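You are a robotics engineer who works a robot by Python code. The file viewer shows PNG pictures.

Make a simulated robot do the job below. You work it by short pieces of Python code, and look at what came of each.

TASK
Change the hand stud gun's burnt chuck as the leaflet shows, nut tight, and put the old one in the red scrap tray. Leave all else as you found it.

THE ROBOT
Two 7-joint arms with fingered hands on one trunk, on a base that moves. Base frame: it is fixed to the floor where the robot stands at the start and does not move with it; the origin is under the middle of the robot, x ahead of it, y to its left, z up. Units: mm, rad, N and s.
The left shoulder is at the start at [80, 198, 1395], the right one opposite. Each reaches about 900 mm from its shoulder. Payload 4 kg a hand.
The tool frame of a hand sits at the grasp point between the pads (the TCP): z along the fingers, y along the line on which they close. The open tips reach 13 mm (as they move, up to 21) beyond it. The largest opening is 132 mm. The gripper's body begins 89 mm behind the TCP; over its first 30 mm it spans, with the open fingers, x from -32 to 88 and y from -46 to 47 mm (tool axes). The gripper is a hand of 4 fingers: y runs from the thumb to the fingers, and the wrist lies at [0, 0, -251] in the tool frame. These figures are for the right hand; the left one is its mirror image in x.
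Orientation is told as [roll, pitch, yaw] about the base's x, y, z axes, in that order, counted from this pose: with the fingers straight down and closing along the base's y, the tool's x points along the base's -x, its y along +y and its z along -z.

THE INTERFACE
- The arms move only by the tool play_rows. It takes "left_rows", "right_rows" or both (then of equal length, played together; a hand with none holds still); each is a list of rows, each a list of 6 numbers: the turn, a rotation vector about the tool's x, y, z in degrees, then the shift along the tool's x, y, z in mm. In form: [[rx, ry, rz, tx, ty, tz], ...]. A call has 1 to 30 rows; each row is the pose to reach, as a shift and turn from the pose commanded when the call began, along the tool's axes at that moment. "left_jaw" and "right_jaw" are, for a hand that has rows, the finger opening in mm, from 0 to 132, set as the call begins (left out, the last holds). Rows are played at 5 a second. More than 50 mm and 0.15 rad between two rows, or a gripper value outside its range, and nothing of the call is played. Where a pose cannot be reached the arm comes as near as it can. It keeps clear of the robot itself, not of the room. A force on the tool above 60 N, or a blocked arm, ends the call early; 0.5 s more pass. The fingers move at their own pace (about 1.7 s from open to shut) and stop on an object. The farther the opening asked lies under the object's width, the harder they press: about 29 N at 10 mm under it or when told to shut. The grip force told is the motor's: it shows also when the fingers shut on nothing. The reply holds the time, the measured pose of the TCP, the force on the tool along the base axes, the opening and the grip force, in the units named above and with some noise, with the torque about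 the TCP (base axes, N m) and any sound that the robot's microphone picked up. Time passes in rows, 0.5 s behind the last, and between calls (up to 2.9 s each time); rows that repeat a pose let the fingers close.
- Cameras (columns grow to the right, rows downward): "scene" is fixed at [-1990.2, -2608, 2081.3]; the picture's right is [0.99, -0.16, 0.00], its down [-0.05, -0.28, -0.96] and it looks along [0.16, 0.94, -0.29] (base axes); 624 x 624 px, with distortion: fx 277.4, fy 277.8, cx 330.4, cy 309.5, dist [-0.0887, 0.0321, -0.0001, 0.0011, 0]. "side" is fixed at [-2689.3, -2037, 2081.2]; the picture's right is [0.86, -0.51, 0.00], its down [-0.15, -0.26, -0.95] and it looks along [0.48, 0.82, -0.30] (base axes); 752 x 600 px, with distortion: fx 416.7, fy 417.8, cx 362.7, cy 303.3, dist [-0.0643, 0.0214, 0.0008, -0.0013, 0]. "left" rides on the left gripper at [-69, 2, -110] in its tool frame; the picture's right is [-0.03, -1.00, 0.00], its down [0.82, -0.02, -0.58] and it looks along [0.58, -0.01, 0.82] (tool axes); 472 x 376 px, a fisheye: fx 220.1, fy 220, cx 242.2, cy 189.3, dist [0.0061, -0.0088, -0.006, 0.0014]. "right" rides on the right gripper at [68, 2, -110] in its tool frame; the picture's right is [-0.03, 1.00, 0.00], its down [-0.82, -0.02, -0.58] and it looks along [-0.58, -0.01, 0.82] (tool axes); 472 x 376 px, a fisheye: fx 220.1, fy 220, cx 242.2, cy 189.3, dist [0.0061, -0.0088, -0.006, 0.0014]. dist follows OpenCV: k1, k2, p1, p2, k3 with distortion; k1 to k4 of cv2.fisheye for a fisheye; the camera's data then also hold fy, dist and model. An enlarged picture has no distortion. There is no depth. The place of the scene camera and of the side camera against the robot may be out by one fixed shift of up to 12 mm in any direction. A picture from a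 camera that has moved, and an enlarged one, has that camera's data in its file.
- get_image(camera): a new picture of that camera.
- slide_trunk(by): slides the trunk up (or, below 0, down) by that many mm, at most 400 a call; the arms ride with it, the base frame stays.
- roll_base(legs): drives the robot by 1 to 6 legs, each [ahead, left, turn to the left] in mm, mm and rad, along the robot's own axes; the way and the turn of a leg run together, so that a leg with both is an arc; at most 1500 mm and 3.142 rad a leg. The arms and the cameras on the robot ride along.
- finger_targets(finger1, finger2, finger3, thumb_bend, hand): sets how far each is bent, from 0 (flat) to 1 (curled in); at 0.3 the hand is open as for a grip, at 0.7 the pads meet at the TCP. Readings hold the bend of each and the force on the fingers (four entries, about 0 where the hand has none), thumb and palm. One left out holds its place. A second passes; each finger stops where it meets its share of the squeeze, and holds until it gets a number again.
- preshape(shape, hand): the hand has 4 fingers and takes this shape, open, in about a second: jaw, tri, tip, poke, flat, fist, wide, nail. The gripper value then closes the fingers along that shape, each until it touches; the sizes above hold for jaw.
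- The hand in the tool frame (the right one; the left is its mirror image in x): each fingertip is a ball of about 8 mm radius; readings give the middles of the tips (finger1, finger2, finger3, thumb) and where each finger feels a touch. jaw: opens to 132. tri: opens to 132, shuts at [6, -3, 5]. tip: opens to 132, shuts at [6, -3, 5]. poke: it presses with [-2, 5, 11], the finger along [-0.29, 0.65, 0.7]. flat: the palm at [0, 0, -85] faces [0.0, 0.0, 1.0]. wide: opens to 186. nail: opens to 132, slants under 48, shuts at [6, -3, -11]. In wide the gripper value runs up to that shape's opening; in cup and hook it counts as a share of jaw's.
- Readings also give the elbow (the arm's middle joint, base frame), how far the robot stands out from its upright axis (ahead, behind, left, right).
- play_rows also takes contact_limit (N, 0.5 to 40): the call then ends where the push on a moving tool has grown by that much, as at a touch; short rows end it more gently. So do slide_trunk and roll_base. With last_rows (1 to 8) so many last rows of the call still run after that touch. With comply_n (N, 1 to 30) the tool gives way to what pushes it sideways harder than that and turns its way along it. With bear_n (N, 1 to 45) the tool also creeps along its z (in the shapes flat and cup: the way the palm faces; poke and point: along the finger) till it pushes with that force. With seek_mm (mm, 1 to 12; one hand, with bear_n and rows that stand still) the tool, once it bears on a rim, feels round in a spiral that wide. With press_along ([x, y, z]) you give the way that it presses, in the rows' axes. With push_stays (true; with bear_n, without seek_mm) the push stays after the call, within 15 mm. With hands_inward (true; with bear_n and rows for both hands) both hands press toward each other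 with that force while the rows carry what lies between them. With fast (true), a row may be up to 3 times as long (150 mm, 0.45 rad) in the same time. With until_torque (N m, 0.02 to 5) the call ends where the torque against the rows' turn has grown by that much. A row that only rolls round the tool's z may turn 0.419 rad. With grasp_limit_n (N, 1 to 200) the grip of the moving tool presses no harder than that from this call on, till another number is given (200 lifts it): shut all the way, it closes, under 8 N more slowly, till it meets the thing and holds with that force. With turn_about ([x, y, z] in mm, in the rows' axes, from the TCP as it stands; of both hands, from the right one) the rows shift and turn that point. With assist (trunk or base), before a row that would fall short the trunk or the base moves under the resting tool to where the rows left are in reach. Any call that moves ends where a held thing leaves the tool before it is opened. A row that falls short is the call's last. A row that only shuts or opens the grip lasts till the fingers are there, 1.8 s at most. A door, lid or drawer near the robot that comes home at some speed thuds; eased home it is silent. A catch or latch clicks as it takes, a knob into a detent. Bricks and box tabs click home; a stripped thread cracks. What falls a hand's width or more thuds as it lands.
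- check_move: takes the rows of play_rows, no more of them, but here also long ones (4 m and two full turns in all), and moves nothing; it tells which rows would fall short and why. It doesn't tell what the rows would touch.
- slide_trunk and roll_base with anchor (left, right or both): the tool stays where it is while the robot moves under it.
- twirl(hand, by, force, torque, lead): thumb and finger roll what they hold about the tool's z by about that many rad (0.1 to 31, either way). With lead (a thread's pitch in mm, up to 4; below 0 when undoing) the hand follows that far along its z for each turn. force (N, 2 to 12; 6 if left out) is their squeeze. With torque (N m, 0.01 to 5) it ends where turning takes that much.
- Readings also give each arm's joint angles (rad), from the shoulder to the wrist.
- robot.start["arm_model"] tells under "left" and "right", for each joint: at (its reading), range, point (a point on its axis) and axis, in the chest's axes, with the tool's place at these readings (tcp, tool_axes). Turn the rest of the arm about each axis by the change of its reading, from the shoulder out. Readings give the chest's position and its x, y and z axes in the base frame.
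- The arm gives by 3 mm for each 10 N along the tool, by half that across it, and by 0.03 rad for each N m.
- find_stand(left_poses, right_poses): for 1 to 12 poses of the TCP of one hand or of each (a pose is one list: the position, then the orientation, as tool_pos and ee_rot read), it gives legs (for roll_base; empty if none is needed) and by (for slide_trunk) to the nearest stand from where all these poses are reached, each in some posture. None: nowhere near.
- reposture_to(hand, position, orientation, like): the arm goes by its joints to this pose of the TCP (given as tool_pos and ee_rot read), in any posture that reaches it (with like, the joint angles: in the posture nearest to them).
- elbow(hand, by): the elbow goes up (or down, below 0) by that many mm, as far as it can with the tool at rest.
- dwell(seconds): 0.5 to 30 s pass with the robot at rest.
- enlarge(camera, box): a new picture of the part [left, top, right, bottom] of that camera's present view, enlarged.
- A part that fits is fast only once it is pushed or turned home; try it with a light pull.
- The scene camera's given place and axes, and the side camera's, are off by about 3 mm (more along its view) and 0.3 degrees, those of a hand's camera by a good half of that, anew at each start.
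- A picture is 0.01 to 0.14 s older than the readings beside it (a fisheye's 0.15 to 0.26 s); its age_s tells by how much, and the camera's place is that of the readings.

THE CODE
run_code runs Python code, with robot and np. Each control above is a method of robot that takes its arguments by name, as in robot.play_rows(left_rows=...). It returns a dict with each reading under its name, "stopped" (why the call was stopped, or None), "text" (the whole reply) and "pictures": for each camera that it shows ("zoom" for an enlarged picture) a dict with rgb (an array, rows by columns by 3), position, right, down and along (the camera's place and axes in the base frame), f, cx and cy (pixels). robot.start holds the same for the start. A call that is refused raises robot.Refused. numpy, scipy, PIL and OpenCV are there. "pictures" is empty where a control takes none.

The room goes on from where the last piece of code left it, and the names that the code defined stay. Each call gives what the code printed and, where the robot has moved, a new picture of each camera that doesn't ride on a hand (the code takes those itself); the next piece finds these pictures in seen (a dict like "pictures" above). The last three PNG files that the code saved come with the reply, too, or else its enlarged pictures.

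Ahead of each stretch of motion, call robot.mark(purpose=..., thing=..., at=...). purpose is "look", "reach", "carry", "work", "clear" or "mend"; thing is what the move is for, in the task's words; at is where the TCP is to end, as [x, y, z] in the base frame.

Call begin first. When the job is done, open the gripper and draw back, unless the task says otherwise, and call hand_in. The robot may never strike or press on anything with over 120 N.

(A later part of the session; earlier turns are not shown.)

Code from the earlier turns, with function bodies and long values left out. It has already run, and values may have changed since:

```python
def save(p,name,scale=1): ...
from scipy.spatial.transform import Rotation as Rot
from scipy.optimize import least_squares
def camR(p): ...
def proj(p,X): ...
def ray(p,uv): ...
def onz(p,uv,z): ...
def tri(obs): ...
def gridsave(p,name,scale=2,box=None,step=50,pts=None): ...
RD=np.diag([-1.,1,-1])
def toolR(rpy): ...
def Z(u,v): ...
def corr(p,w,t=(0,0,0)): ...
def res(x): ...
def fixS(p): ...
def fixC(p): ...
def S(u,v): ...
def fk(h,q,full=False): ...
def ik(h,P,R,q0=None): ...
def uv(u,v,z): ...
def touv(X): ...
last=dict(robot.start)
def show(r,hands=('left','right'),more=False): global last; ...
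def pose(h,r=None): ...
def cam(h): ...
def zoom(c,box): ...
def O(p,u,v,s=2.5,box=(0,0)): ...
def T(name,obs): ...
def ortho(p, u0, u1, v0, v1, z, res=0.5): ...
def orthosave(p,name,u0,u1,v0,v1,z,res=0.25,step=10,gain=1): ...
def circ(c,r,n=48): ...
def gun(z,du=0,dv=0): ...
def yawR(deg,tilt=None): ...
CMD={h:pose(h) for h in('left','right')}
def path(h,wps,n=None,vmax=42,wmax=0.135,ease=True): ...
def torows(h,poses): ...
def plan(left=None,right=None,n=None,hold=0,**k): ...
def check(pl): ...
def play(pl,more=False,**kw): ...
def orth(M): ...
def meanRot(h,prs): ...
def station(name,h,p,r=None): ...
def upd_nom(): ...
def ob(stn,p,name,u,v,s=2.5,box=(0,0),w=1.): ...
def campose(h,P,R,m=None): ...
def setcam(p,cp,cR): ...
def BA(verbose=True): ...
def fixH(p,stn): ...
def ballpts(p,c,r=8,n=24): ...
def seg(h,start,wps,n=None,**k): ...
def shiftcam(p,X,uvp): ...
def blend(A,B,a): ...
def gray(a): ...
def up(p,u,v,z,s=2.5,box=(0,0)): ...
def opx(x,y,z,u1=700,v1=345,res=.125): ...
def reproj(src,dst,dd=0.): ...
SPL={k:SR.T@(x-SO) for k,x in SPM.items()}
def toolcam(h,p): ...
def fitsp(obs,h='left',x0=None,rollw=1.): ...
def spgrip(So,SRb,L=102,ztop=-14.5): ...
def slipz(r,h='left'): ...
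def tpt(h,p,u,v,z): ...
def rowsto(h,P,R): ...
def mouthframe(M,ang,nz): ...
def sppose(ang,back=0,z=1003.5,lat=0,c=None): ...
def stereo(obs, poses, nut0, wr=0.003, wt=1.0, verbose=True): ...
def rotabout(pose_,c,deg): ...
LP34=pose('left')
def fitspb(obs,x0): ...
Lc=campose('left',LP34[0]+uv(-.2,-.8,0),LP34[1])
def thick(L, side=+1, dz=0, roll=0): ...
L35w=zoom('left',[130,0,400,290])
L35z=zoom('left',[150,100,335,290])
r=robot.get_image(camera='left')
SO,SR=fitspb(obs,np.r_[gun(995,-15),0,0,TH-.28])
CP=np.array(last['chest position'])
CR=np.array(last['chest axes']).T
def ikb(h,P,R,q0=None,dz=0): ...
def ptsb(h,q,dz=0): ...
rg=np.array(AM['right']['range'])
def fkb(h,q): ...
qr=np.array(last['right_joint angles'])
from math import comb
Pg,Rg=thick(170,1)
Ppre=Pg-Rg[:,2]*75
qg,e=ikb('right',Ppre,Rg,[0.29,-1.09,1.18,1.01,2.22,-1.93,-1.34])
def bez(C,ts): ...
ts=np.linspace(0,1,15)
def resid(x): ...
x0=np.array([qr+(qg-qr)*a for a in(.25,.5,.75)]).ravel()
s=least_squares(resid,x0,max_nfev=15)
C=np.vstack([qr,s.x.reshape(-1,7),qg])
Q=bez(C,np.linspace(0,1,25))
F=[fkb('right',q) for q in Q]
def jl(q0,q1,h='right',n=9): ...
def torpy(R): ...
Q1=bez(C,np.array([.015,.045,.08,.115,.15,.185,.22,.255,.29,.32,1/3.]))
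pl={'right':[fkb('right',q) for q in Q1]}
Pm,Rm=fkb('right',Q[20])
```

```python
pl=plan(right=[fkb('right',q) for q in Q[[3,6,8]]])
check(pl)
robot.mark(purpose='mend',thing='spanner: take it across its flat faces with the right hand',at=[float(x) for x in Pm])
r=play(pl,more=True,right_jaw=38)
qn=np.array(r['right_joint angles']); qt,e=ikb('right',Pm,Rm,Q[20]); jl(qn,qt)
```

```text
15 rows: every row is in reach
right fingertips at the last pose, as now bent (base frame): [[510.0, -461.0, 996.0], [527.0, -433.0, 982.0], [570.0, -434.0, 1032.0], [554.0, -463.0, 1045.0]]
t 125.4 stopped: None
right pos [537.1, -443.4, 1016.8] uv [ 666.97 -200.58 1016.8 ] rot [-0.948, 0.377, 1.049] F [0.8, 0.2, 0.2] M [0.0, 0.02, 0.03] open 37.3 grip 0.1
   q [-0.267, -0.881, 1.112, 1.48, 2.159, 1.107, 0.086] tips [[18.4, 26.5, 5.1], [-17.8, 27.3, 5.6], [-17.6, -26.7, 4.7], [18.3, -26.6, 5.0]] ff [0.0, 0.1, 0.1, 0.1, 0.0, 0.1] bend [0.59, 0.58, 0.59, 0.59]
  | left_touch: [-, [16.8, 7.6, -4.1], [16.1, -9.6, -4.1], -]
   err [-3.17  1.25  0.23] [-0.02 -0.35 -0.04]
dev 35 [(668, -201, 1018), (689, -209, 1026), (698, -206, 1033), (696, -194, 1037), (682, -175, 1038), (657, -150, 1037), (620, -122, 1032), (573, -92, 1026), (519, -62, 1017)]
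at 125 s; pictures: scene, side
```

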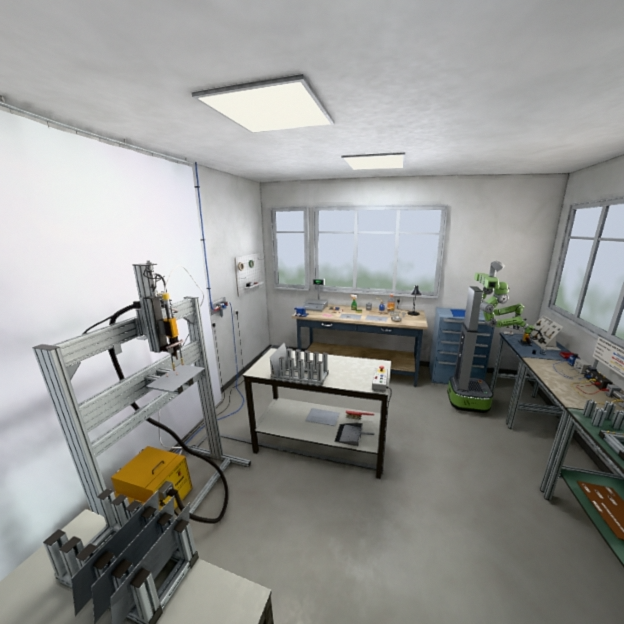

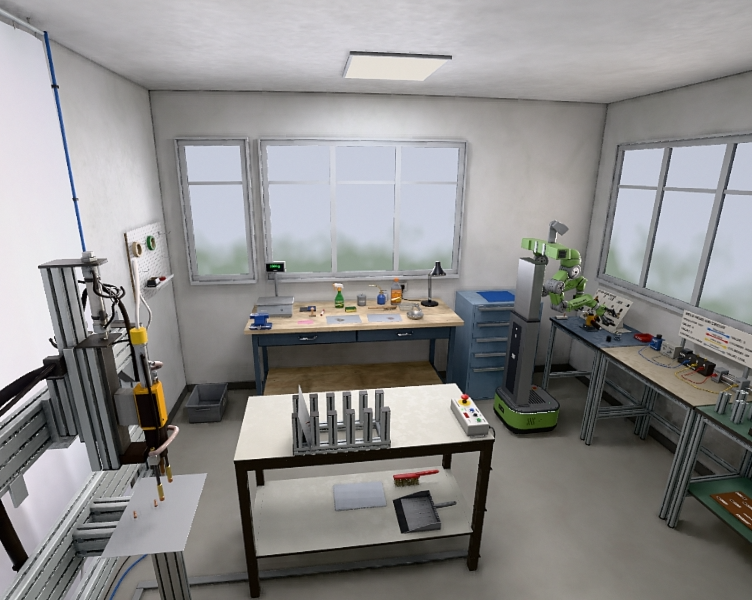

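```python
r=robot.reposture_to(hand='right',position=[float(x) for x in Pm],orientation=torpy(Rm),like=[float(x) for x in qt])
show(r,more=True); CMD['right']=(Pm,Rm)
print([l for l in r['text'].split('\n') if 'trunk' in l or 'chest' in l or 'allow' in l])
pl=plan(right=[fkb('right',Q[22]),(Pg-Rg[:,2]*62,Rg),(Pg,Rg)]); check(pl)
R36=cam('right'); gridsave(R36,'a.png',2)
```

```text
Traceback (most recent call last):
  File "code88", line 1, in <module>
    r=robot.reposture_to(hand='right',position=[float(x) for x in Pm],orientation=torpy(Rm),like=[float(x) for x in qt])
                                                                                  ~~~~~^^^^
  File "code85", line 8, in torpy
    e=Rot.from_matrix(R@RD.T).as_euler('xyz'); assert np.abs(toolR(e)-R).max()<1e-6; return [float(x) for x in e]
                                                      ^^^^^^^^^^^^^^^^^^^^^^^^^^^^^
AssertionError
at 125 s; pictures: none, as the robot has not moved
```

```python
def onm(R): return Rot.from_matrix(R).as_matrix()
def fkb(h,q):
    P,R=fk(h,q); return CP+CR@P,onm(CR@R)
Pm,Rm=fkb('right',Q[20])
r=robot.reposture_to(hand='right',position=[float(x) for x in Pm],orientation=torpy(Rm),like=[float(x) for x in qt])
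show(r,more=True); CMD['right']=(Pm,Rm)
print([l for l in r['text'].split('\n') if 'trunk' in l or 'chest' in l or 'allow' in l])
pl=plan(right=[fkb('right',Q[22]),(Pg-Rg[:,2]*62,Rg),(Pg,Rg)]); check(pl)
R36=cam('right'); gridsave(R36,'a.png',2)
```

```text
Traceback (most recent call last):
  File "code89", line 5, in <module>
    r=robot.reposture_to(hand='right',position=[float(x) for x in Pm],orientation=torpy(Rm),like=[float(x) for x in qt])
Refused: it found no way there; nothing moved
at 128 s; pictures: scene, side
```

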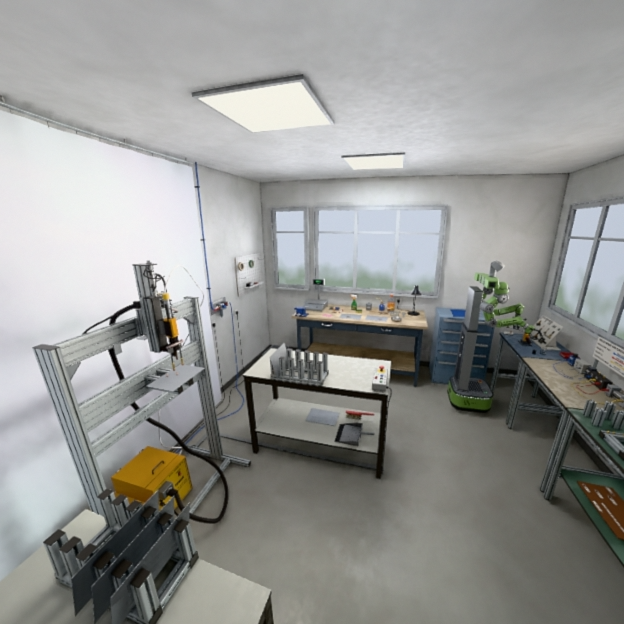

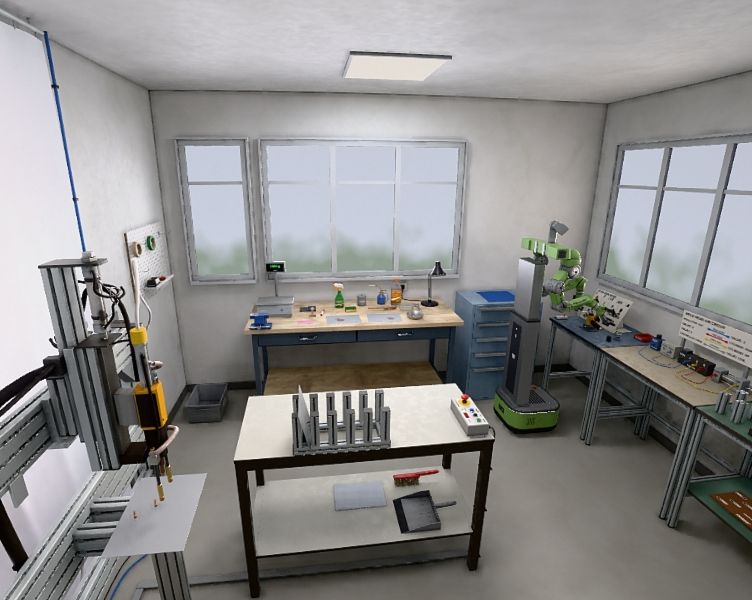

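```python
CMD['right']=(pl['right'][-1][0],onm(pl['right'][-1][1])) if False else fkb('right',Q[8])
print(touv(CMD['right'][0]))
def ask(h,P,R):
    return robot.check_move(**{h+'_rows':rowsto(h,P,R)})['text'].split('\n')[0]
for i in(12,14,16,18,20,22,24):
    P,R=fkb('right',Q[i]); print(i,touv(P),ask('right',P,R)[28:])
for b in(50,30,0): print(b,ask('right',Pg-Rg[:,2]*b,Rg)[28:])
print(last['text'])
```

```text
[ 670.14 -201.83 1016.57]
12 [ 648.97 -179.54 1029.36] 
14 [ 624.17 -155.61 1032.18] 
16 [ 591.76 -126.84 1031.58]  row 1 (row 1: the arm would meet the robot's body; short by 5.0 mm and 0.087 rad; the last pose is in reach with the trunk moved by -500.0 mm; with assist the robot looks for a place from which the rows are in reach)
18 [ 555.45  -95.16 1026.51]  row 1 (row 1: the arm would meet the robot's body; short by 19.0 mm and 0.244 rad; the last pose is in reach with the trunk moved by -400.0 mm; with assist the robot looks for a place from which the rows are in reach)
20 [ 518.79  -62.41 1016.95]  row 1 (row 1: the arm would meet the robot's body; short by 38.0 mm and 0.436 rad; the last pose is in reach with the trunk moved by -450.0 mm; with assist the robot looks for a place from which the rows are in reach)
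22 [ 483.79  -30.45 1006.38]  row 1 (row 1: the arm would meet the robot's body; short by 63.0 mm and 0.698 rad; the last pose is in reach with the trunk moved by -450.0 mm; with assist the robot looks for a place from which the rows are in reach)
24 [ 451.94    1.57 1002.53]  row 1 (row 1: joint 5 at its end (1 is at the shoulder); short by 121.0 mm and 1.257 rad; the last pose is in reach with the trunk moved by -300.0 mm; with assist the robot looks for a place from which the rows are in reach)
50  row 1 (row 1: joint 5 at its end (1 is at the shoulder); short by 128.0 mm and 1.292 rad; the last pose is in reach with the trunk moved by -300.0 mm; with assist the robot looks for a place from which the rows are in reach)
30  row 1 (row 1: joint 5 at its end (1 is at the shoulder); short by 135.0 mm and 1.309 rad; another posture of the arm reaches the last pose; with assist the robot looks for a place from which the rows are in reach)
0  row 1 (row 1: joint 5 at its end (1 is at the shoulder); short by 145.0 mm and 1.344 rad; another posture of the arm reaches the last pose; with assist the robot looks for a place from which the rows are in reach)
clock: 125.4
left_tool_pos: [521.9, -151.3, 999.0]
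left_ee_rot: [-0.007, -0.025, -0.675]
left_ft_force: [0.4, 0.9, -0.7]
left_moment: [-0.01, -0.01, -0.01]
left_opening: 8.7
left_grip_force: 13.4
left_shape: nail
left_bend: [0.77, 0.72, 0.71, 0.92]
left_finger forces: [0.0, 10.7, 10.7, 0.0, 0.0, 0.1]
left_fingertips: [[-18.4, 3.9, -14.4], [17.7, 12.8, -11.3], [18.6, -15.3, -10.1], [-17.8, -7.4, -14.8]]
left_touch: [-, [16.8, 7.6, -4.1], [16.1, -9.6, -4.1], -]
left_joint angles: [-0.433, -0.531, 1.182, 1.365, 2.053, 2.637, -2.512]
left_elbow: [320.4, 64.7, 1153.7]
right_tool_pos: [537.1, -443.4, 1016.8]
right_ee_rot: [-0.948, 0.377, 1.049]
right_ft_force: [0.8, 0.2, 0.2]
right_moment: [0.0, 0.02, 0.03]
right_opening: 37.3
right_grip_force: 0.1
right_shape: tri
right_bend: [0.59, 0.58, 0.59, 0.59]
right_finger forces: [0.0, 0.1, 0.1, 0.1, 0.0, 0.1]
right_fingertips: [[18.4, 26.5, 5.1], [-17.8, 27.3, 5.6], [-17.6, -26.7, 4.7], [18.3, -26.6, 5.0]]
right_joint angles: [-0.267, -0.881, 1.112, 1.48, 2.159, 1.107, 0.086]
right_elbow: [80.5, -257.3, 1146.3]
right joints allow a turn about the tool's z of: [2.967, -3.316]
trunk travel left (down, up): [-819.0, 21.0]
robot x, y, heading: [138.6, -52.7, -0.394]
stands out: [552.0, 275.0, 308.0, 299.0]
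chest position: [142.3, -50.3, 1409.5]
chest axes: [[0.9232, -0.3843, -0.001], [0.3843, 0.9232, 0.0003], [0.0008, -0.0006, 1.0]]
at 130 s; pictures: scene, side
```

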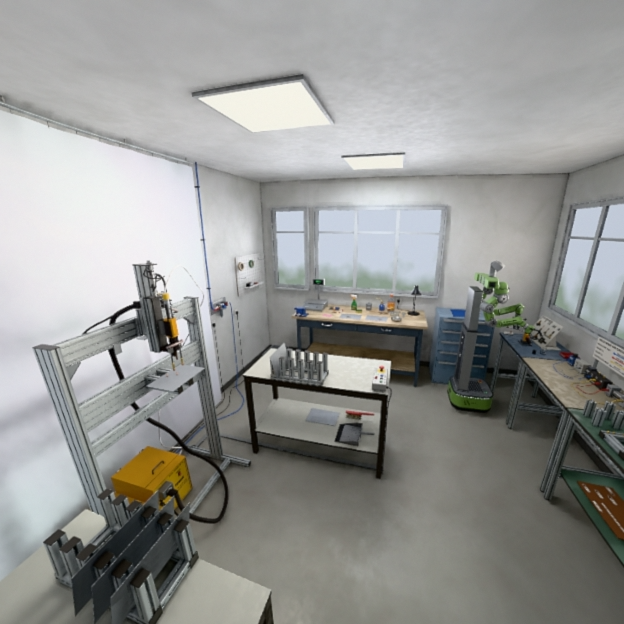

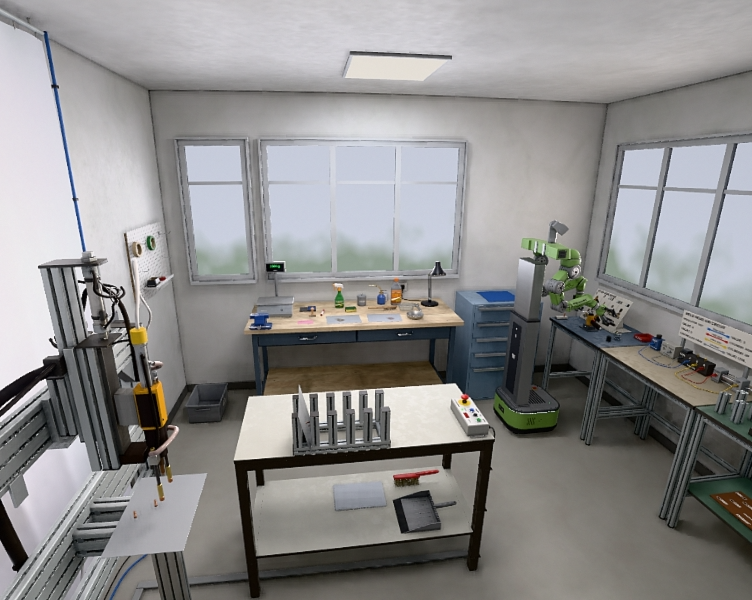

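```python
CP=np.array(last['chest position']); CR=onm(np.array(last['chest axes']).T)
qn=np.array(last['right_joint angles'])
def swing(az,wu,wv,wz):
    R=Rot.from_euler('z',np.radians(az-73.4)).as_matrix()@Rg
    return uv(wu,wv,wz)+251*R[:,2],R
for az,wu,wv,wz in[(30,380,-185,1010),(40,340,-185,1000),(40,320,-185,1000),(55,325,-183,1000),(73.4,335,-178,998),(73.4,360,-172,998)]:
    P,R=swing(az,wu,wv,wz); q,e=ikb('right',P,R,[0,-1.05,1.0,1.3,2.3,-1.2,-1.1]); print(az,touv(P),q,round(e,1),'elbow',ptsb('right',q)[3]); print('    ',ask('right',P,R)[28:]); jl(qn,q)
```

```text
30 [ 597.49  -59.87 1016.37] [-0.01 -0.98  0.85  1.36  2.33 -0.71 -1.97] 0.0 elbow [ 103.9  -190.02 1145.21]
     
dev 35 [(668, -200, 1019), (680, -196, 1021), (687, -187, 1024), (688, -173, 1025), (683, -154, 1025), (671, -133, 1024), (653, -109, 1022), (629, -84, 1020), (597, -60, 1016)]
40 [ 532.46  -24.01 1006.37] [-0.02 -1.06  0.81  1.41  2.31 -0.92 -1.89] 0.0 elbow [  75.38 -191.47 1156.38]
     
dev 37 [(668, -200, 1019), (678, -195, 1021), (682, -182, 1023), (678, -163, 1023), (666, -139, 1022), (645, -111, 1019), (616, -82, 1015), (578, -52, 1011), (532, -24, 1006)]
40 [ 512.46  -24.01 1006.37] [-0.03 -1.14  0.84  1.41  2.36 -0.94 -1.94] 0.0 elbow [  62.47 -192.66 1167.75]
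     
dev 33 [(668, -200, 1019), (676, -194, 1019), (677, -181, 1019), (671, -162, 1018), (656, -137, 1015), (633, -110, 1013), (601, -81, 1010), (561, -52, 1008), (512, -24, 1006)]
55 [ 469.24   22.32 1006.37] [-0.04 -1.13  0.86  1.39  2.25 -1.18 -1.74] 0.0 elbow [  67.34 -195.64 1167.15]
     
dev 54 [(668, -200, 1019), (680, -192, 1026), (683, -173, 1031), (676, -146, 1033), (658, -113, 1032), (628, -77, 1028), (586, -40, 1022), (532, -6, 1014), (469, 22, 1006)]
73.4 [ 407.05   62.35 1004.37] [-0.09 -1.11  0.88  1.35  2.19 -1.47 -1.55] 0.0 elbow [  76.96 -201.72 1163.24]
      row 1 (row 1: joint 5 at its end (1 is at the shoulder); short by 159.0 mm and 1.326 rad; another posture of the arm reaches the last pose; with assist the robot looks for a place from which the rows are in reach)
dev 87 [(668, -200, 1019), (685, -186, 1033), (690, -158, 1044), (681, -120, 1050), (656, -76, 1050), (615, -31, 1045), (558, 10, 1034), (488, 42, 1020), (407, 62, 1004)]
73.4 [ 432.05   68.35 1004.37] [-0.12 -1.04  0.89  1.31  2.18 -1.43 -1.54] 0.0 elbow [  96.65 -203.73 1153.23]
      row 1 (row 1: joint 5 at its end (1 is at the shoulder); short by 154.0 mm and 1.326 rad; another posture of the arm reaches the last pose; with assist the robot looks for a place from which the rows are in reach)
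dev 94 [(668, -200, 1019), (688, -184, 1034), (696, -155, 1046), (689, -116, 1054), (667, -71, 1055), (629, -26, 1049), (576, 15, 1038), (509, 48, 1023), (432, 68, 1004)]
at 135 s; pictures: scene, side
```

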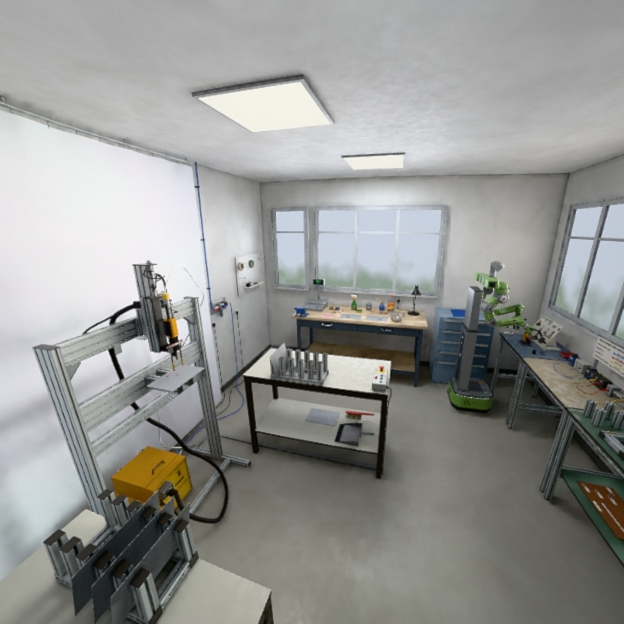

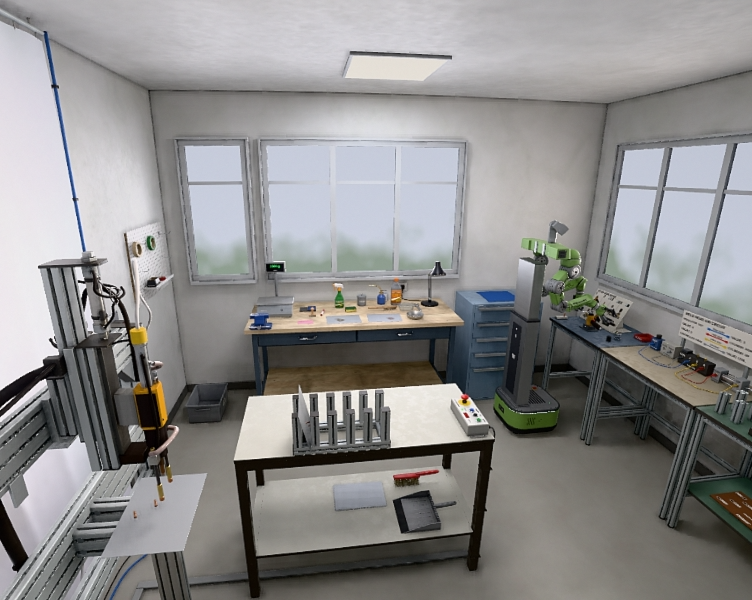

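```python
Pm,Rm=swing(33,345,-187,998); qt,e=ikb('right',Pm,Rm,[0,-1.02,0.85,1.35,2.3,-0.8,-1.9]); print(qt,e); jl(qn,qt)
robot.mark(purpose='mend',thing='spanner: take it across its flat faces with the right hand',at=[float(x) for x in Pg])
r=robot.reposture_to(hand='right',position=[float(x) for x in Pm],orientation=torpy(Rm),like=[float(x) for x in qt])
show(r,more=True); CMD['right']=(Pm,Rm)
print([l for l in r['text'].split('\n') if 'trunk' in l or 'chest' in l or 'allow' in l])
pl=plan(right=[swing(45,325,-187,996),swing(60,328,-183,997),swing(73.4,365,-172,998),(Pg,Rg)]); check(pl)
R36=cam('right'); gridsave(R36,'a.png',2)
```

```text
[-0.   -1.05  0.81  1.39  2.38 -0.82 -1.99] 0.00019120267024619182
dev 30 [(668, -200, 1019), (677, -196, 1018), (681, -186, 1018), (678, -170, 1016), (668, -150, 1014), (651, -127, 1011), (626, -102, 1009), (594, -76, 1006), (556, -51, 1004)]
t 137.3 stopped: None
left pos [521.5, -151.1, 999.2] uv [539.3   62.83 999.2 ] rot [-0.007, -0.025, -0.675] F [0.1, -0.4, -1.6] M [-0.02, 0.02, -0.02] open 8.7 grip 13.7
   q [-0.433, -0.531, 1.178, 1.367, 2.054, 2.635, -2.51] tips [[-18.4, 3.9, -14.4], [17.7, 12.8, -11.3], [18.6, -15.3, -10.1], [-17.8, -7.4, -14.8]] ff [0.0, 10.6, 10.7, 0.0, 0.0, 0.0] bend [0.77, 0.72, 0.71, 0.92]
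right pos [491.5, -262.1, 1005.0] uv [ 554.67  -51.12 1005.  ] rot [1.597, 0.08, -1.394] F [0.0, -0.2, 0.5] M [-0.04, 0.01, -0.02] open 37.3 grip 0.0
   q [-0.017, -0.991, 0.693, 1.484, 2.356, -0.787, -1.972] tips [[18.4, 26.5, 5.1], [-17.8, 27.3, 5.6], [-17.6, -26.7, 4.7], [18.3, -26.6, 5.0]] ff [0.1, 0.0, 0.0, 0.1, 0.0, 0.1] bend [0.59, 0.58, 0.59, 0.59]
  | left_touch: [-, [17.0, 7.9, -3.6], [16.5, -9.6, -3.4], -]
['trunk travel left (down, up): [-819.0, 21.0]', 'chest position: [139.8, -50.5, 1409.4]', 'chest axes: [[0.9232, -0.3843, -0.0006], [0.3843, 0.9232, 0.0002], [0.0005, -0.0004, 1.0]]']
9 rows: every row is in reach
right fingertips at the last pose, as now bent (base frame): [[455.0, -103.0, 1033.0], [483.0, -125.0, 1030.0], [481.0, -122.0, 976.0], [453.0, -99.0, 979.0]]
at 138 s; pictures: scene, side, a.png
```

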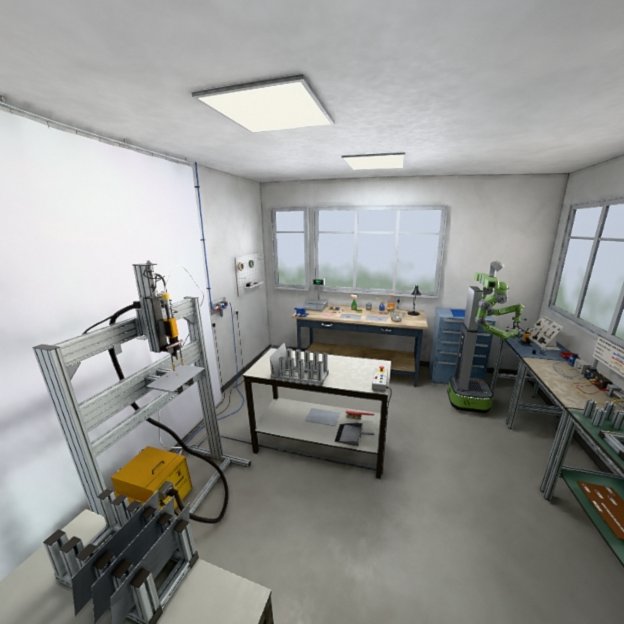

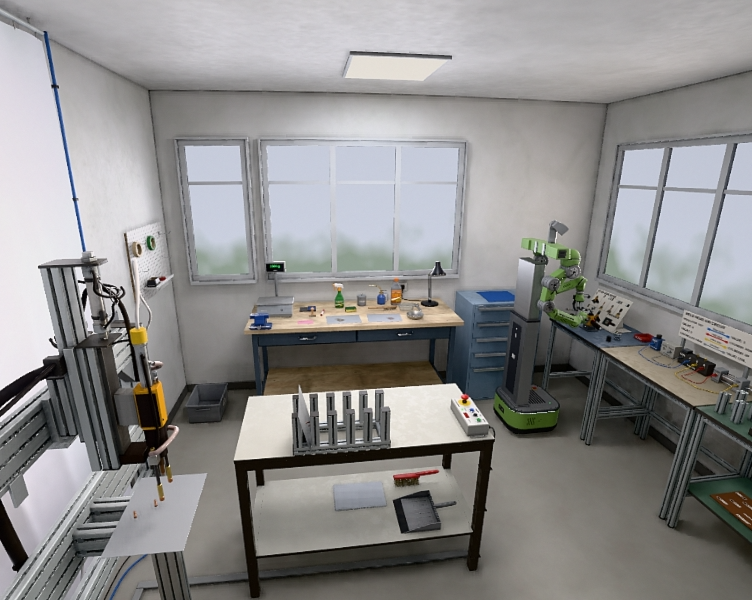

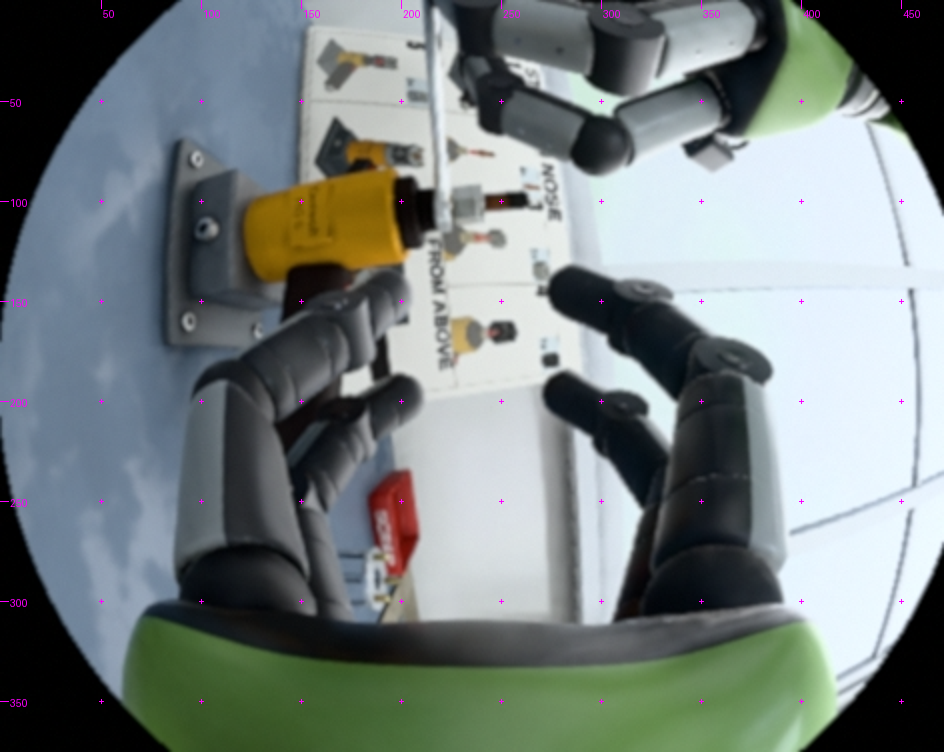

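```python
def onx(h,p,u,v,x):
    o,d=ray(toolcam(h,p),(u,v)); return o+d*(x-o[0])/d[0]
print('R distal',onx('right',R36,320,144,27),'mid',onx('right',R36,366,178,28))
print('L distal',onx('left',L35z,955/2.5,647/2.5,9),'front',onx('left',L35z,982/2.5,316/2.5,-27),'mid',onx('left',L35w,68/2.5,818/2.5,-28))
def chain(pts,rs,n=6):
    return [(np.array(pts[i])*(1-a)+np.array(pts[i+1])*a,rs[i]*(1-a)+rs[i+1]*a) for i in range(len(pts)-1) for a in np.linspace(0,1,n)]
LB=sum([chain([(x,-15,-10),(x,-36,-20),(x,-57,-46),(x,-38,-90),(x,-25,-130)],[8,10,12,14,20]) for x in(-18,18)],[])
RB=sum([chain([(x,26,5),(x,46,-12),(x,62,-42),(x,38,-90),(x,25,-130)],[8,10,12,14,20]) for x in(-18,18)],[])
LPn=pose('left')
def clear(P,R):
    A=np.array([LPn[0]+LPn[1]@p for p,r_ in LB]); ra=np.array([r_ for p,r_ in LB]); B=np.array([P+R@p for p,r_ in RB]); rb=np.array([r_ for p,r_ in RB])
    return (np.linalg.norm(A[:,None]-B[None],axis=2)-ra[:,None]-rb[None]).min()
pl=plan(right=[swing(45,325,-187,996),swing(60,328,-183,997),swing(73.4,365,-172,998),(Pg,Rg)],n=16)
for P,R in pl['right']: print(touv(P),round(clear(P,R),1))
print(touv(Rg[:,1]))
```

```text
R distal [ 27.    39.17 -13.78] mid [ 28.    48.11 -46.71]
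L distal [  9.   -36.19 -18.04] front [-27.  -30.5 -19.9] mid [-28.    48.53 -44.52]
[ 551.92  -47.93 1004.17] 19.4
[ 540.77  -39.67 1003.58] 12.2
[ 526.03  -28.5  1002.9 ] 11.1
[ 511.63  -17.17 1002.47] 1.8
[ 498.38   -6.28 1002.38] 2.2
[ 485.4     4.12 1002.53] 6.0
[ 473.     14.23 1002.78] 3.2
[ 462.24   24.04 1003.08] 8.5
[ 454.19   33.52 1003.36] 15.6
[ 448.07   43.44 1003.64] 22.7
[ 442.56   53.7  1003.96] 29.5
[ 438.58   62.58 1004.23] 34.1
[ 437.1    68.56 1004.38] 34.8
[ 455.     72.36 1004.42] 17.8
[ 468.86   73.26 1004.43] 4.3
[ 473.48   73.39 1004.43] -0.2
[ 0.07 -0.05  1.  ]
at 138 s; pictures: none, as the robot has not moved
```

```python
LB=sum([chain([(x,-15,-10),(x,-36,-18),(x,-51,-44),(x,-38,-90),(x,-25,-130)],[8,10,12,14,20]) for x in(-18,18)],[])
RB=sum([chain([(x,26,5),(x,39,-14),(x,49,-47),(x,38,-90),(x,25,-130)],[8,10,12,14,20]) for x in(-18,18)],[])
Pg,Rg=thick(171,1)
Ps=Pg+Rg[:,0]*14-Rg[:,2]*2
pl=plan(right=[swing(43,322,-193,985),swing(57,320,-190,987),swing(72,362,-175,997),(Ps,Rg)],n=13)
for P,R in pl['right']: print(touv(P),round(clear(P,R),1))
print(clear(Pg,Rg)); check(pl)
```

```text
[ 550.98  -48.38 1002.73] 24.6
[537.11 -41.24 997.92] 21.3
[518.76 -30.7  992.82] 22.1
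[501.26 -18.98 991.39] 16.3
[484.78  -7.01 991.7 ] 20.6
[469.73   5.41 992.33] 18.9
[458.61  17.69 993.18] 18.5
[451.63  29.46 994.67] 20.9
[445.63  40.98 997.47] 26.7
[ 441.41   52.46 1000.7 ] 31.2
[ 440.18   64.67 1003.6 ] 33.8
[ 453.71   73.33 1005.16] 21.7
[ 458.57   75.74 1005.56] 17.0
3.0681375087827902
13 rows: every row is in reach
right fingertips at the last pose, as now bent (base frame): [[443.0, -95.0, 1034.0], [470.0, -117.0, 1031.0], [468.0, -114.0, 977.0], [440.0, -91.0, 980.0]]
at 140 s; pictures: scene, side
```

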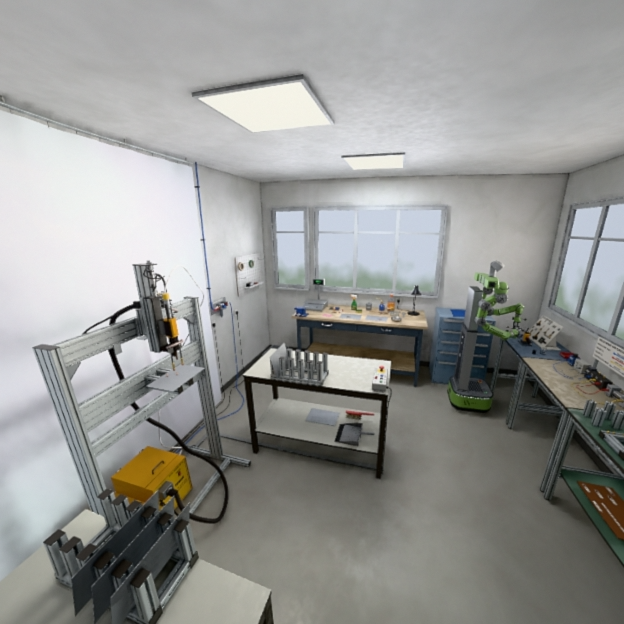

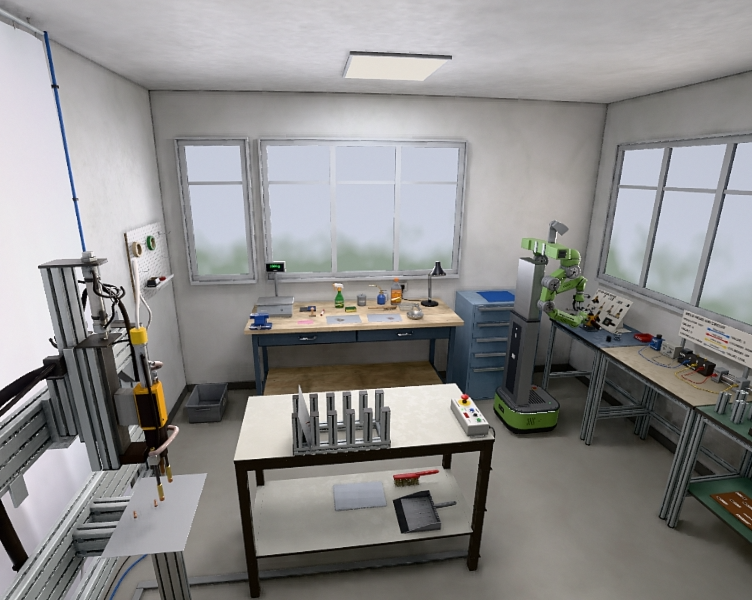

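```python
r=play(pl,more=True)
R37=cam('right'); gridsave(R37,'a.png',2.5)
L37z=zoom('left',[150,100,335,290]); L37r=zoom('left',[195,205,315,310]); gridsave(L37r,'b.png',2.5,step=0)
R37z=zoom('right',[175,115,305,265]); gridsave(R37z,'c.png',2.5,step=0)
```

```text
t 144.8 stopped: None
right pos [452.1, -106.3, 1006.4] uv [ 457.96   77.23 1006.4 ] rot [1.601, 0.078, -0.688] F [-0.9, -0.6, 0.5] M [0.03, 0.01, -0.04] open 37.3 grip 0.0
   q [-0.157, -0.873, 0.714, 1.407, 2.142, -1.363, -1.477] tips [[18.4, 26.5, 5.1], [-17.8, 27.3, 5.6], [-17.6, -26.7, 4.7], [18.3, -26.6, 5.0]] ff [0.0, 0.0, 0.0, 0.0, 0.0, 0.0] bend [0.59, 0.58, 0.59, 0.59]
  | left_touch: [-, [17.4, 8.1, -4.0], [16.5, -10.2, -2.6], -]
   err [-0.61  1.49  0.84] [ 0.18 -0.21 -0.06]
at 146 s; pictures: scene, side, a.png, b.png, c.png
```

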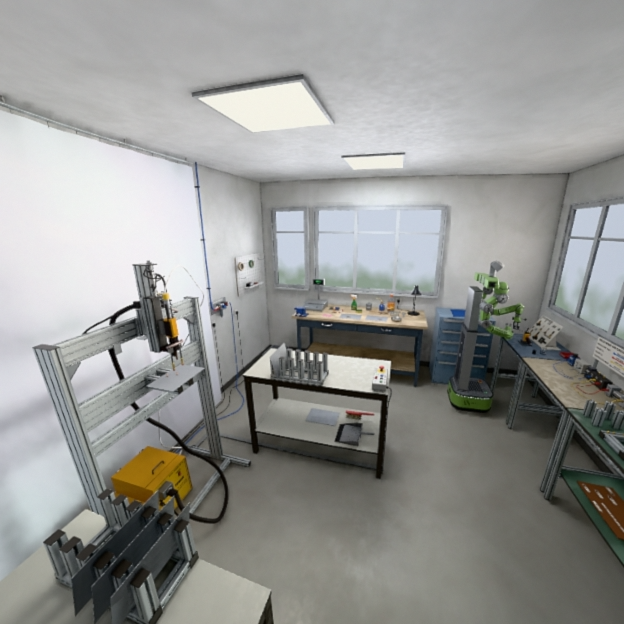

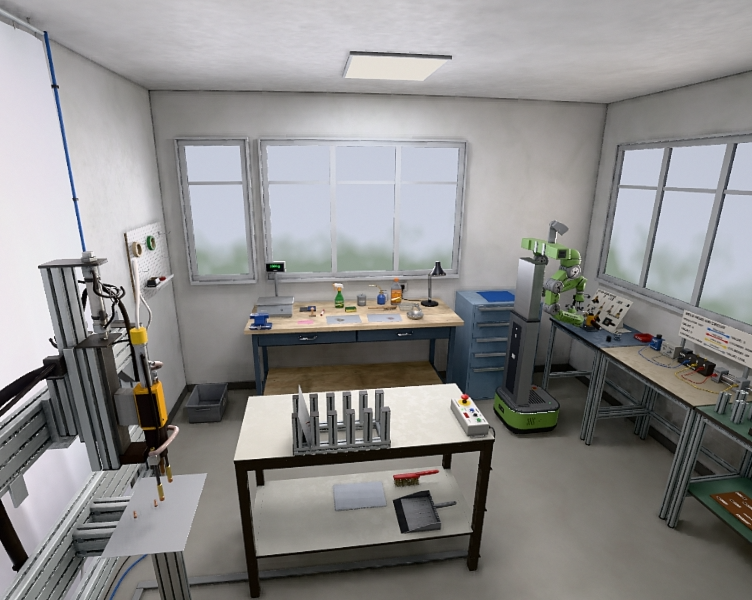

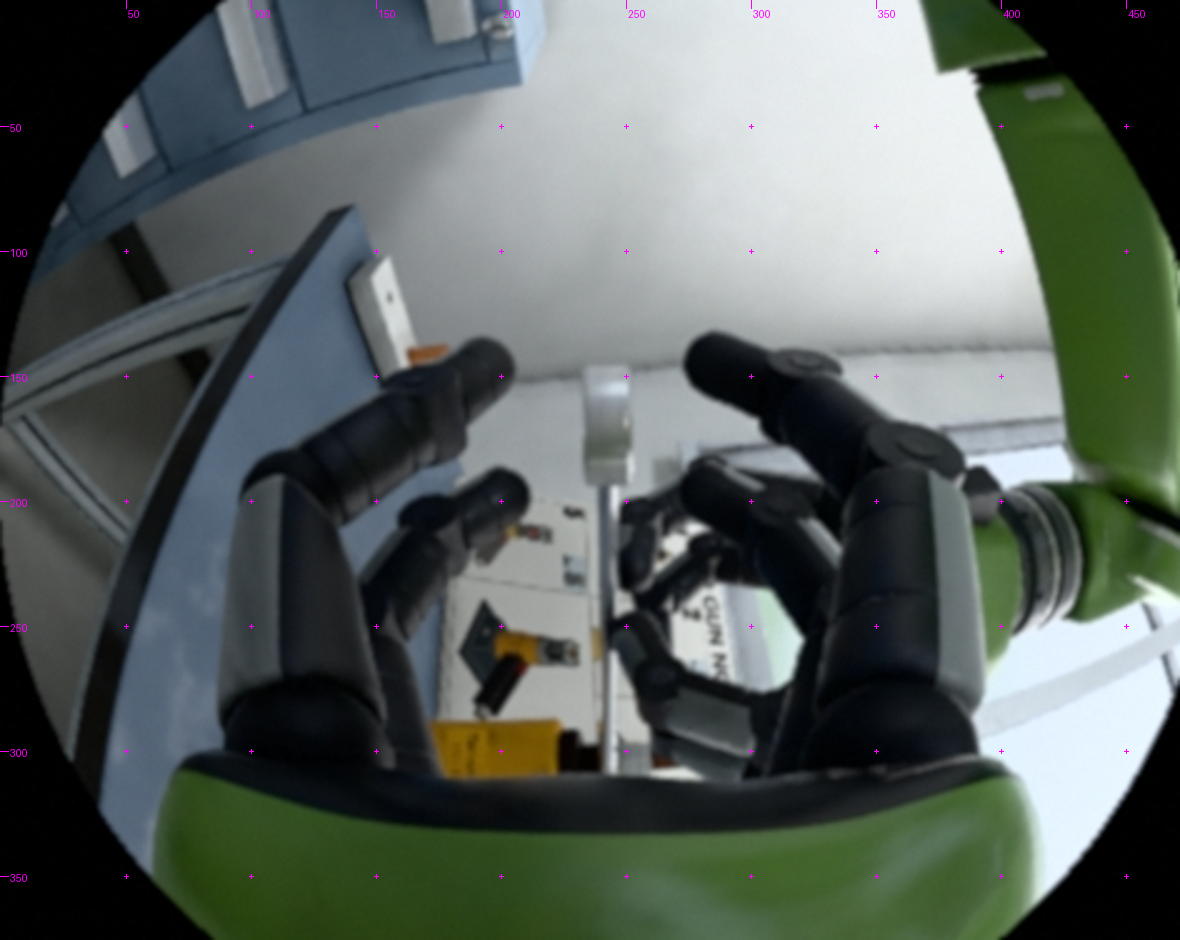

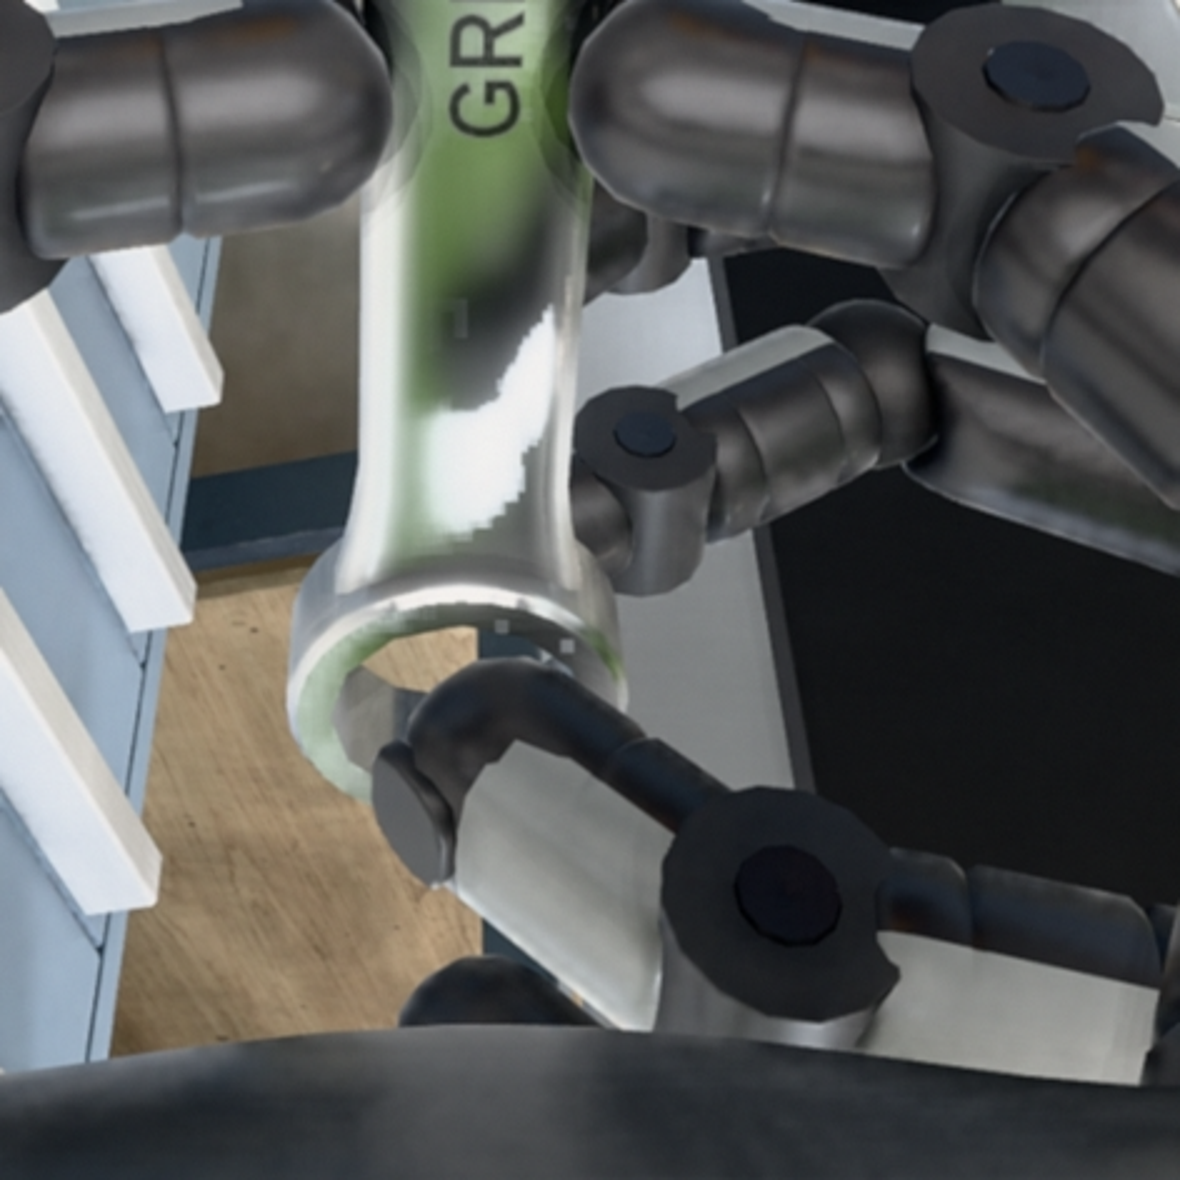

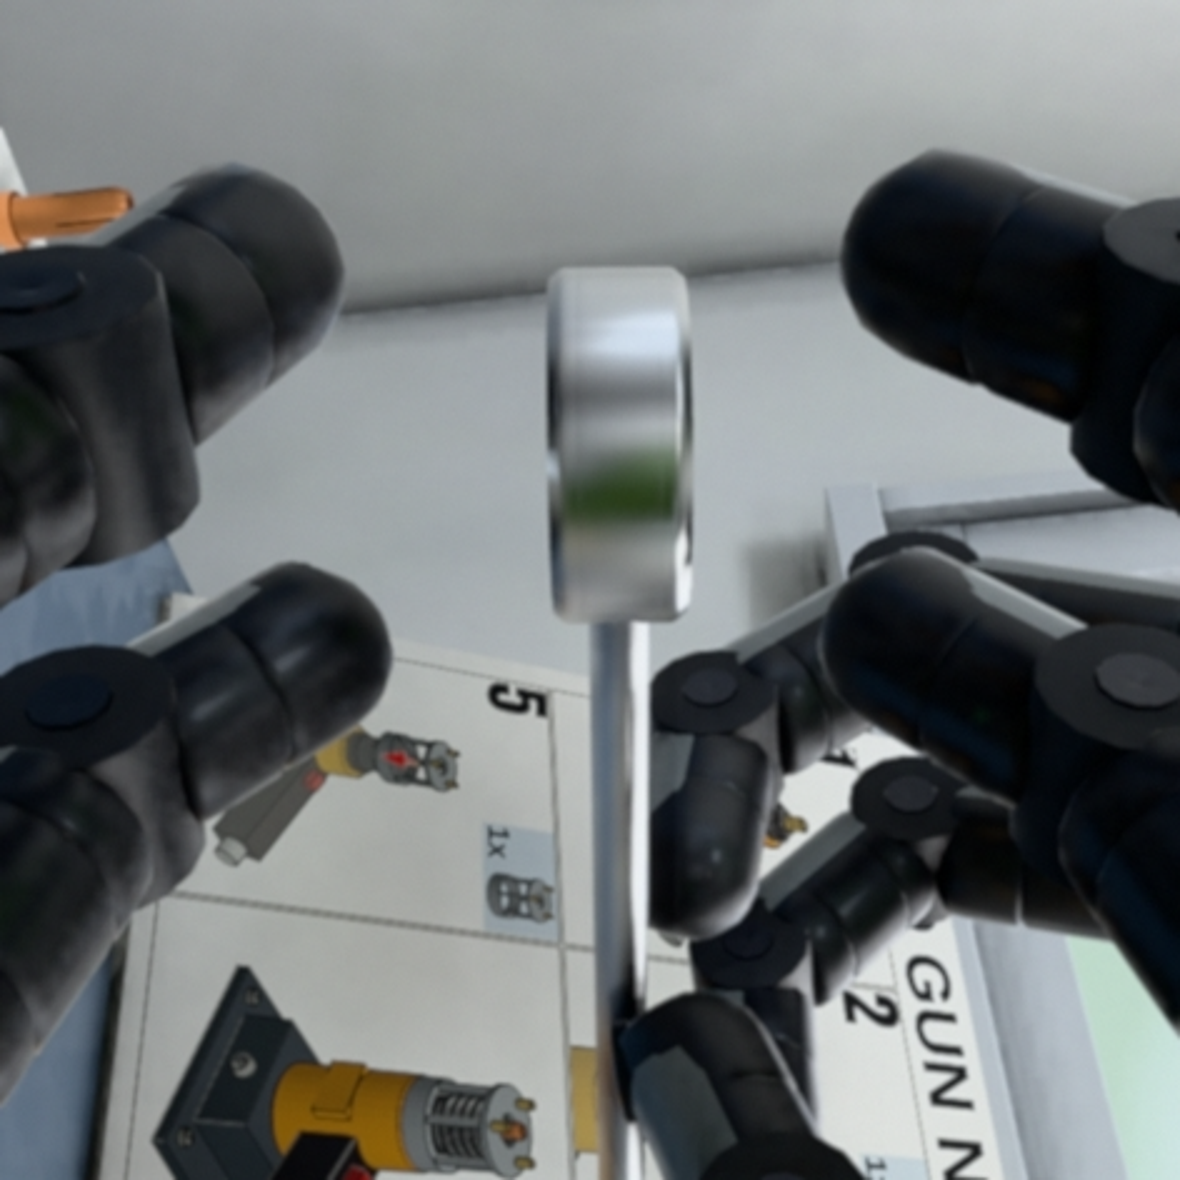

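```python
q=toolcam('right',R37z); px=lambda u,v:(u/2.5-.5,v/2.5-.5)
o,d1=ray(q,px(619,266)); _,d2=ray(q,px(621,622)); ha=np.arccos(d1@d2)/2; dm=(d1+d2)/np.linalg.norm(d1+d2)
# ring outer radius from the left camera
ql=toolcam('left',L35z); ol,e1=ray(ql,px(479,1045)); _,e2=ray(ql,px(695,1030)); Cl=LP34[1].T@(SO+SR@SPL['ring']-LP34[0]); Rr=np.linalg.norm(Cl-ol)*np.sin(np.arccos(e1@e2)/2); print('ring R',Rr)
for R_ in(Rr,14.5,15): print(R_,o+dm*R_/np.sin(ha))
PR,RR=pose('right'); print('by readings',RR.T@(SO+SR@np.array([-186.1,-3.66,-3])-PR))
_,a1=ray(q,px(547,400)); _,a2=ray(q,px(692,400)); print('thick',np.arccos(a1@a2)*(Rr/np.sin(ha)-8))
# joint discs of the right hand: own camera and left camera
J1=onx('right',R37z,*px(1139,679),-9); J2=onx('right',R37z,*px(68,701),-9); print(J1,J2)
for X,(u,v) in(([-27,J1[1],J1[2]],(789,894)),([9,J2[1],J2[2]],(645,433))):
    Xb=PR+RR@np.array(X); ql=setcam(L37r,*Lc); o_,d_=ray(ql,px(u,v)); e=(o_+d_*((Xb-o_)@d_))-Xb; print('offset of the hand as seen from the left',RR.T@e)
for v in(640,800,1000,1170):
    print(v,[onz(q,px(u,v),0) for u in {640:(589,648),800:(592,649),1000:(597,645),1170:(600,642)}[v]])
```

```text
ring R 14.658503486576441
14.658503486576441 [0.98 1.03 5.31]
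14.5 [1.72 1.04 4.06]
15 [-0.6   1.02  8.01]
by readings [ 0.03 -0.55  5.66]
thick 11.300269319776747
[ -9.    40.45 -14.3 ] [ -9.   -41.73 -14.71]
offset of the hand as seen from the left [0.68 0.75 0.78]
offset of the hand as seen from the left [ 3.11  3.69 -2.89]
640 [array([-15.21,  -1.97,   0.  ]), array([-15.32,   3.12,   0.  ])]
800 [array([-33.91,  -2.23,   0.  ]), array([-34.03,   3.07,   0.  ])]
1000 [array([-61.84,  -2.49,   0.  ]), array([-61.95,   2.45,   0.  ])]
1170 [array([-90.8 ,  -2.91,   0.  ]), array([-90.91,   1.86,   0.  ])]
at 146 s; pictures: none, as the robot has not moved
```

```python
P0,R0=CMD['right']; P1=P0+R0@np.array([-5.6,0.5,1.4])
r=play({'right':[(P0+(P1-P0)*.6,R0),(P1,R0)]})
r=play({'right':[(P1,R0)]},more=True,right_jaw=0,grasp_limit_n=200); show(r,('left',),True)
R38z=zoom('right',[175,115,305,265]); gridsave(R38z,'a.png',2.5,step=0)
L38r=zoom('left',[195,205,315,310]); gridsave(L38r,'b.png',2.5,step=0)
```

```text
t 149.2 stopped: None
right pos [456.7, -111.1, 1007.0] uv [ 464.06   74.59 1007.  ] rot [1.601, 0.078, -0.688] F [0.4, -0.4, 0.0] M [0.02, -0.05, -0.02] open 37.3 grip 0.0
  | left_touch: [-, [17.1, 8.1, -3.6], [16.7, -9.6, -3.7], -]
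   err [-0.3  -0.87  1.34] [ 0.18 -0.21 -0.06]
t 150.9 stopped: None
right pos [456.5, -111.3, 1007.1] uv [ 463.96   74.33 1007.1 ] rot [1.601, 0.078, -0.688] F [0.6, -0.2, 0.2] M [0.01, 0.0, 0.02] open 4.1 grip 25.9
   q [-0.141, -0.859, 0.716, 1.398, 2.136, -1.377, -1.459] tips [[18.4, 12.6, 5.0], [-17.4, 8.9, 5.9], [-18.2, -9.2, 6.4], [17.5, -10.8, 6.5]] ff [2.0, 2.5, 2.1, 0.0, 2.3, 0.0] bend [0.67, 0.69, 0.69, 0.68]
  | left_touch: [-, [17.0, 7.9, -4.7], [17.3, -9.9, -3.0], -]
  | right_touch: [[18.6, 5.3, 4.9], [-18.0, 1.4, 6.2], [-18.8, -3.4, 6.3], [18.5, -4.8, 6.4]]
   err [-0.41 -1.14  1.44] [ 0.18 -0.21 -0.06]
t 150.9 stopped: None
left pos [521.7, -151.1, 999.1] uv [539.49  62.91 999.1 ] rot [-0.007, -0.025, -0.677] F [0.4, -1.0, -1.9] M [-0.02, -0.03, 0.01] open 8.7 grip 14.2
   q [-0.433, -0.531, 1.178, 1.367, 2.054, 2.635, -2.512] tips [[-18.4, 3.9, -14.4], [17.7, 12.8, -11.3], [18.6, -15.3, -10.1], [-17.8, -7.4, -14.8]] ff [0.0, 10.3, 10.8, 0.1, 0.0, 0.1] bend [0.77, 0.72, 0.71, 0.92]
  | left_touch: [-, [17.0, 7.9, -4.7], [17.3, -9.9, -3.0], -]
  | right_touch: [[18.6, 5.3, 4.9], [-18.0, 1.4, 6.2], [-18.8, -3.4, 6.3], [18.5, -4.8, 6.4]]
at 152 s; pictures: scene, side, a.png, b.png
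```

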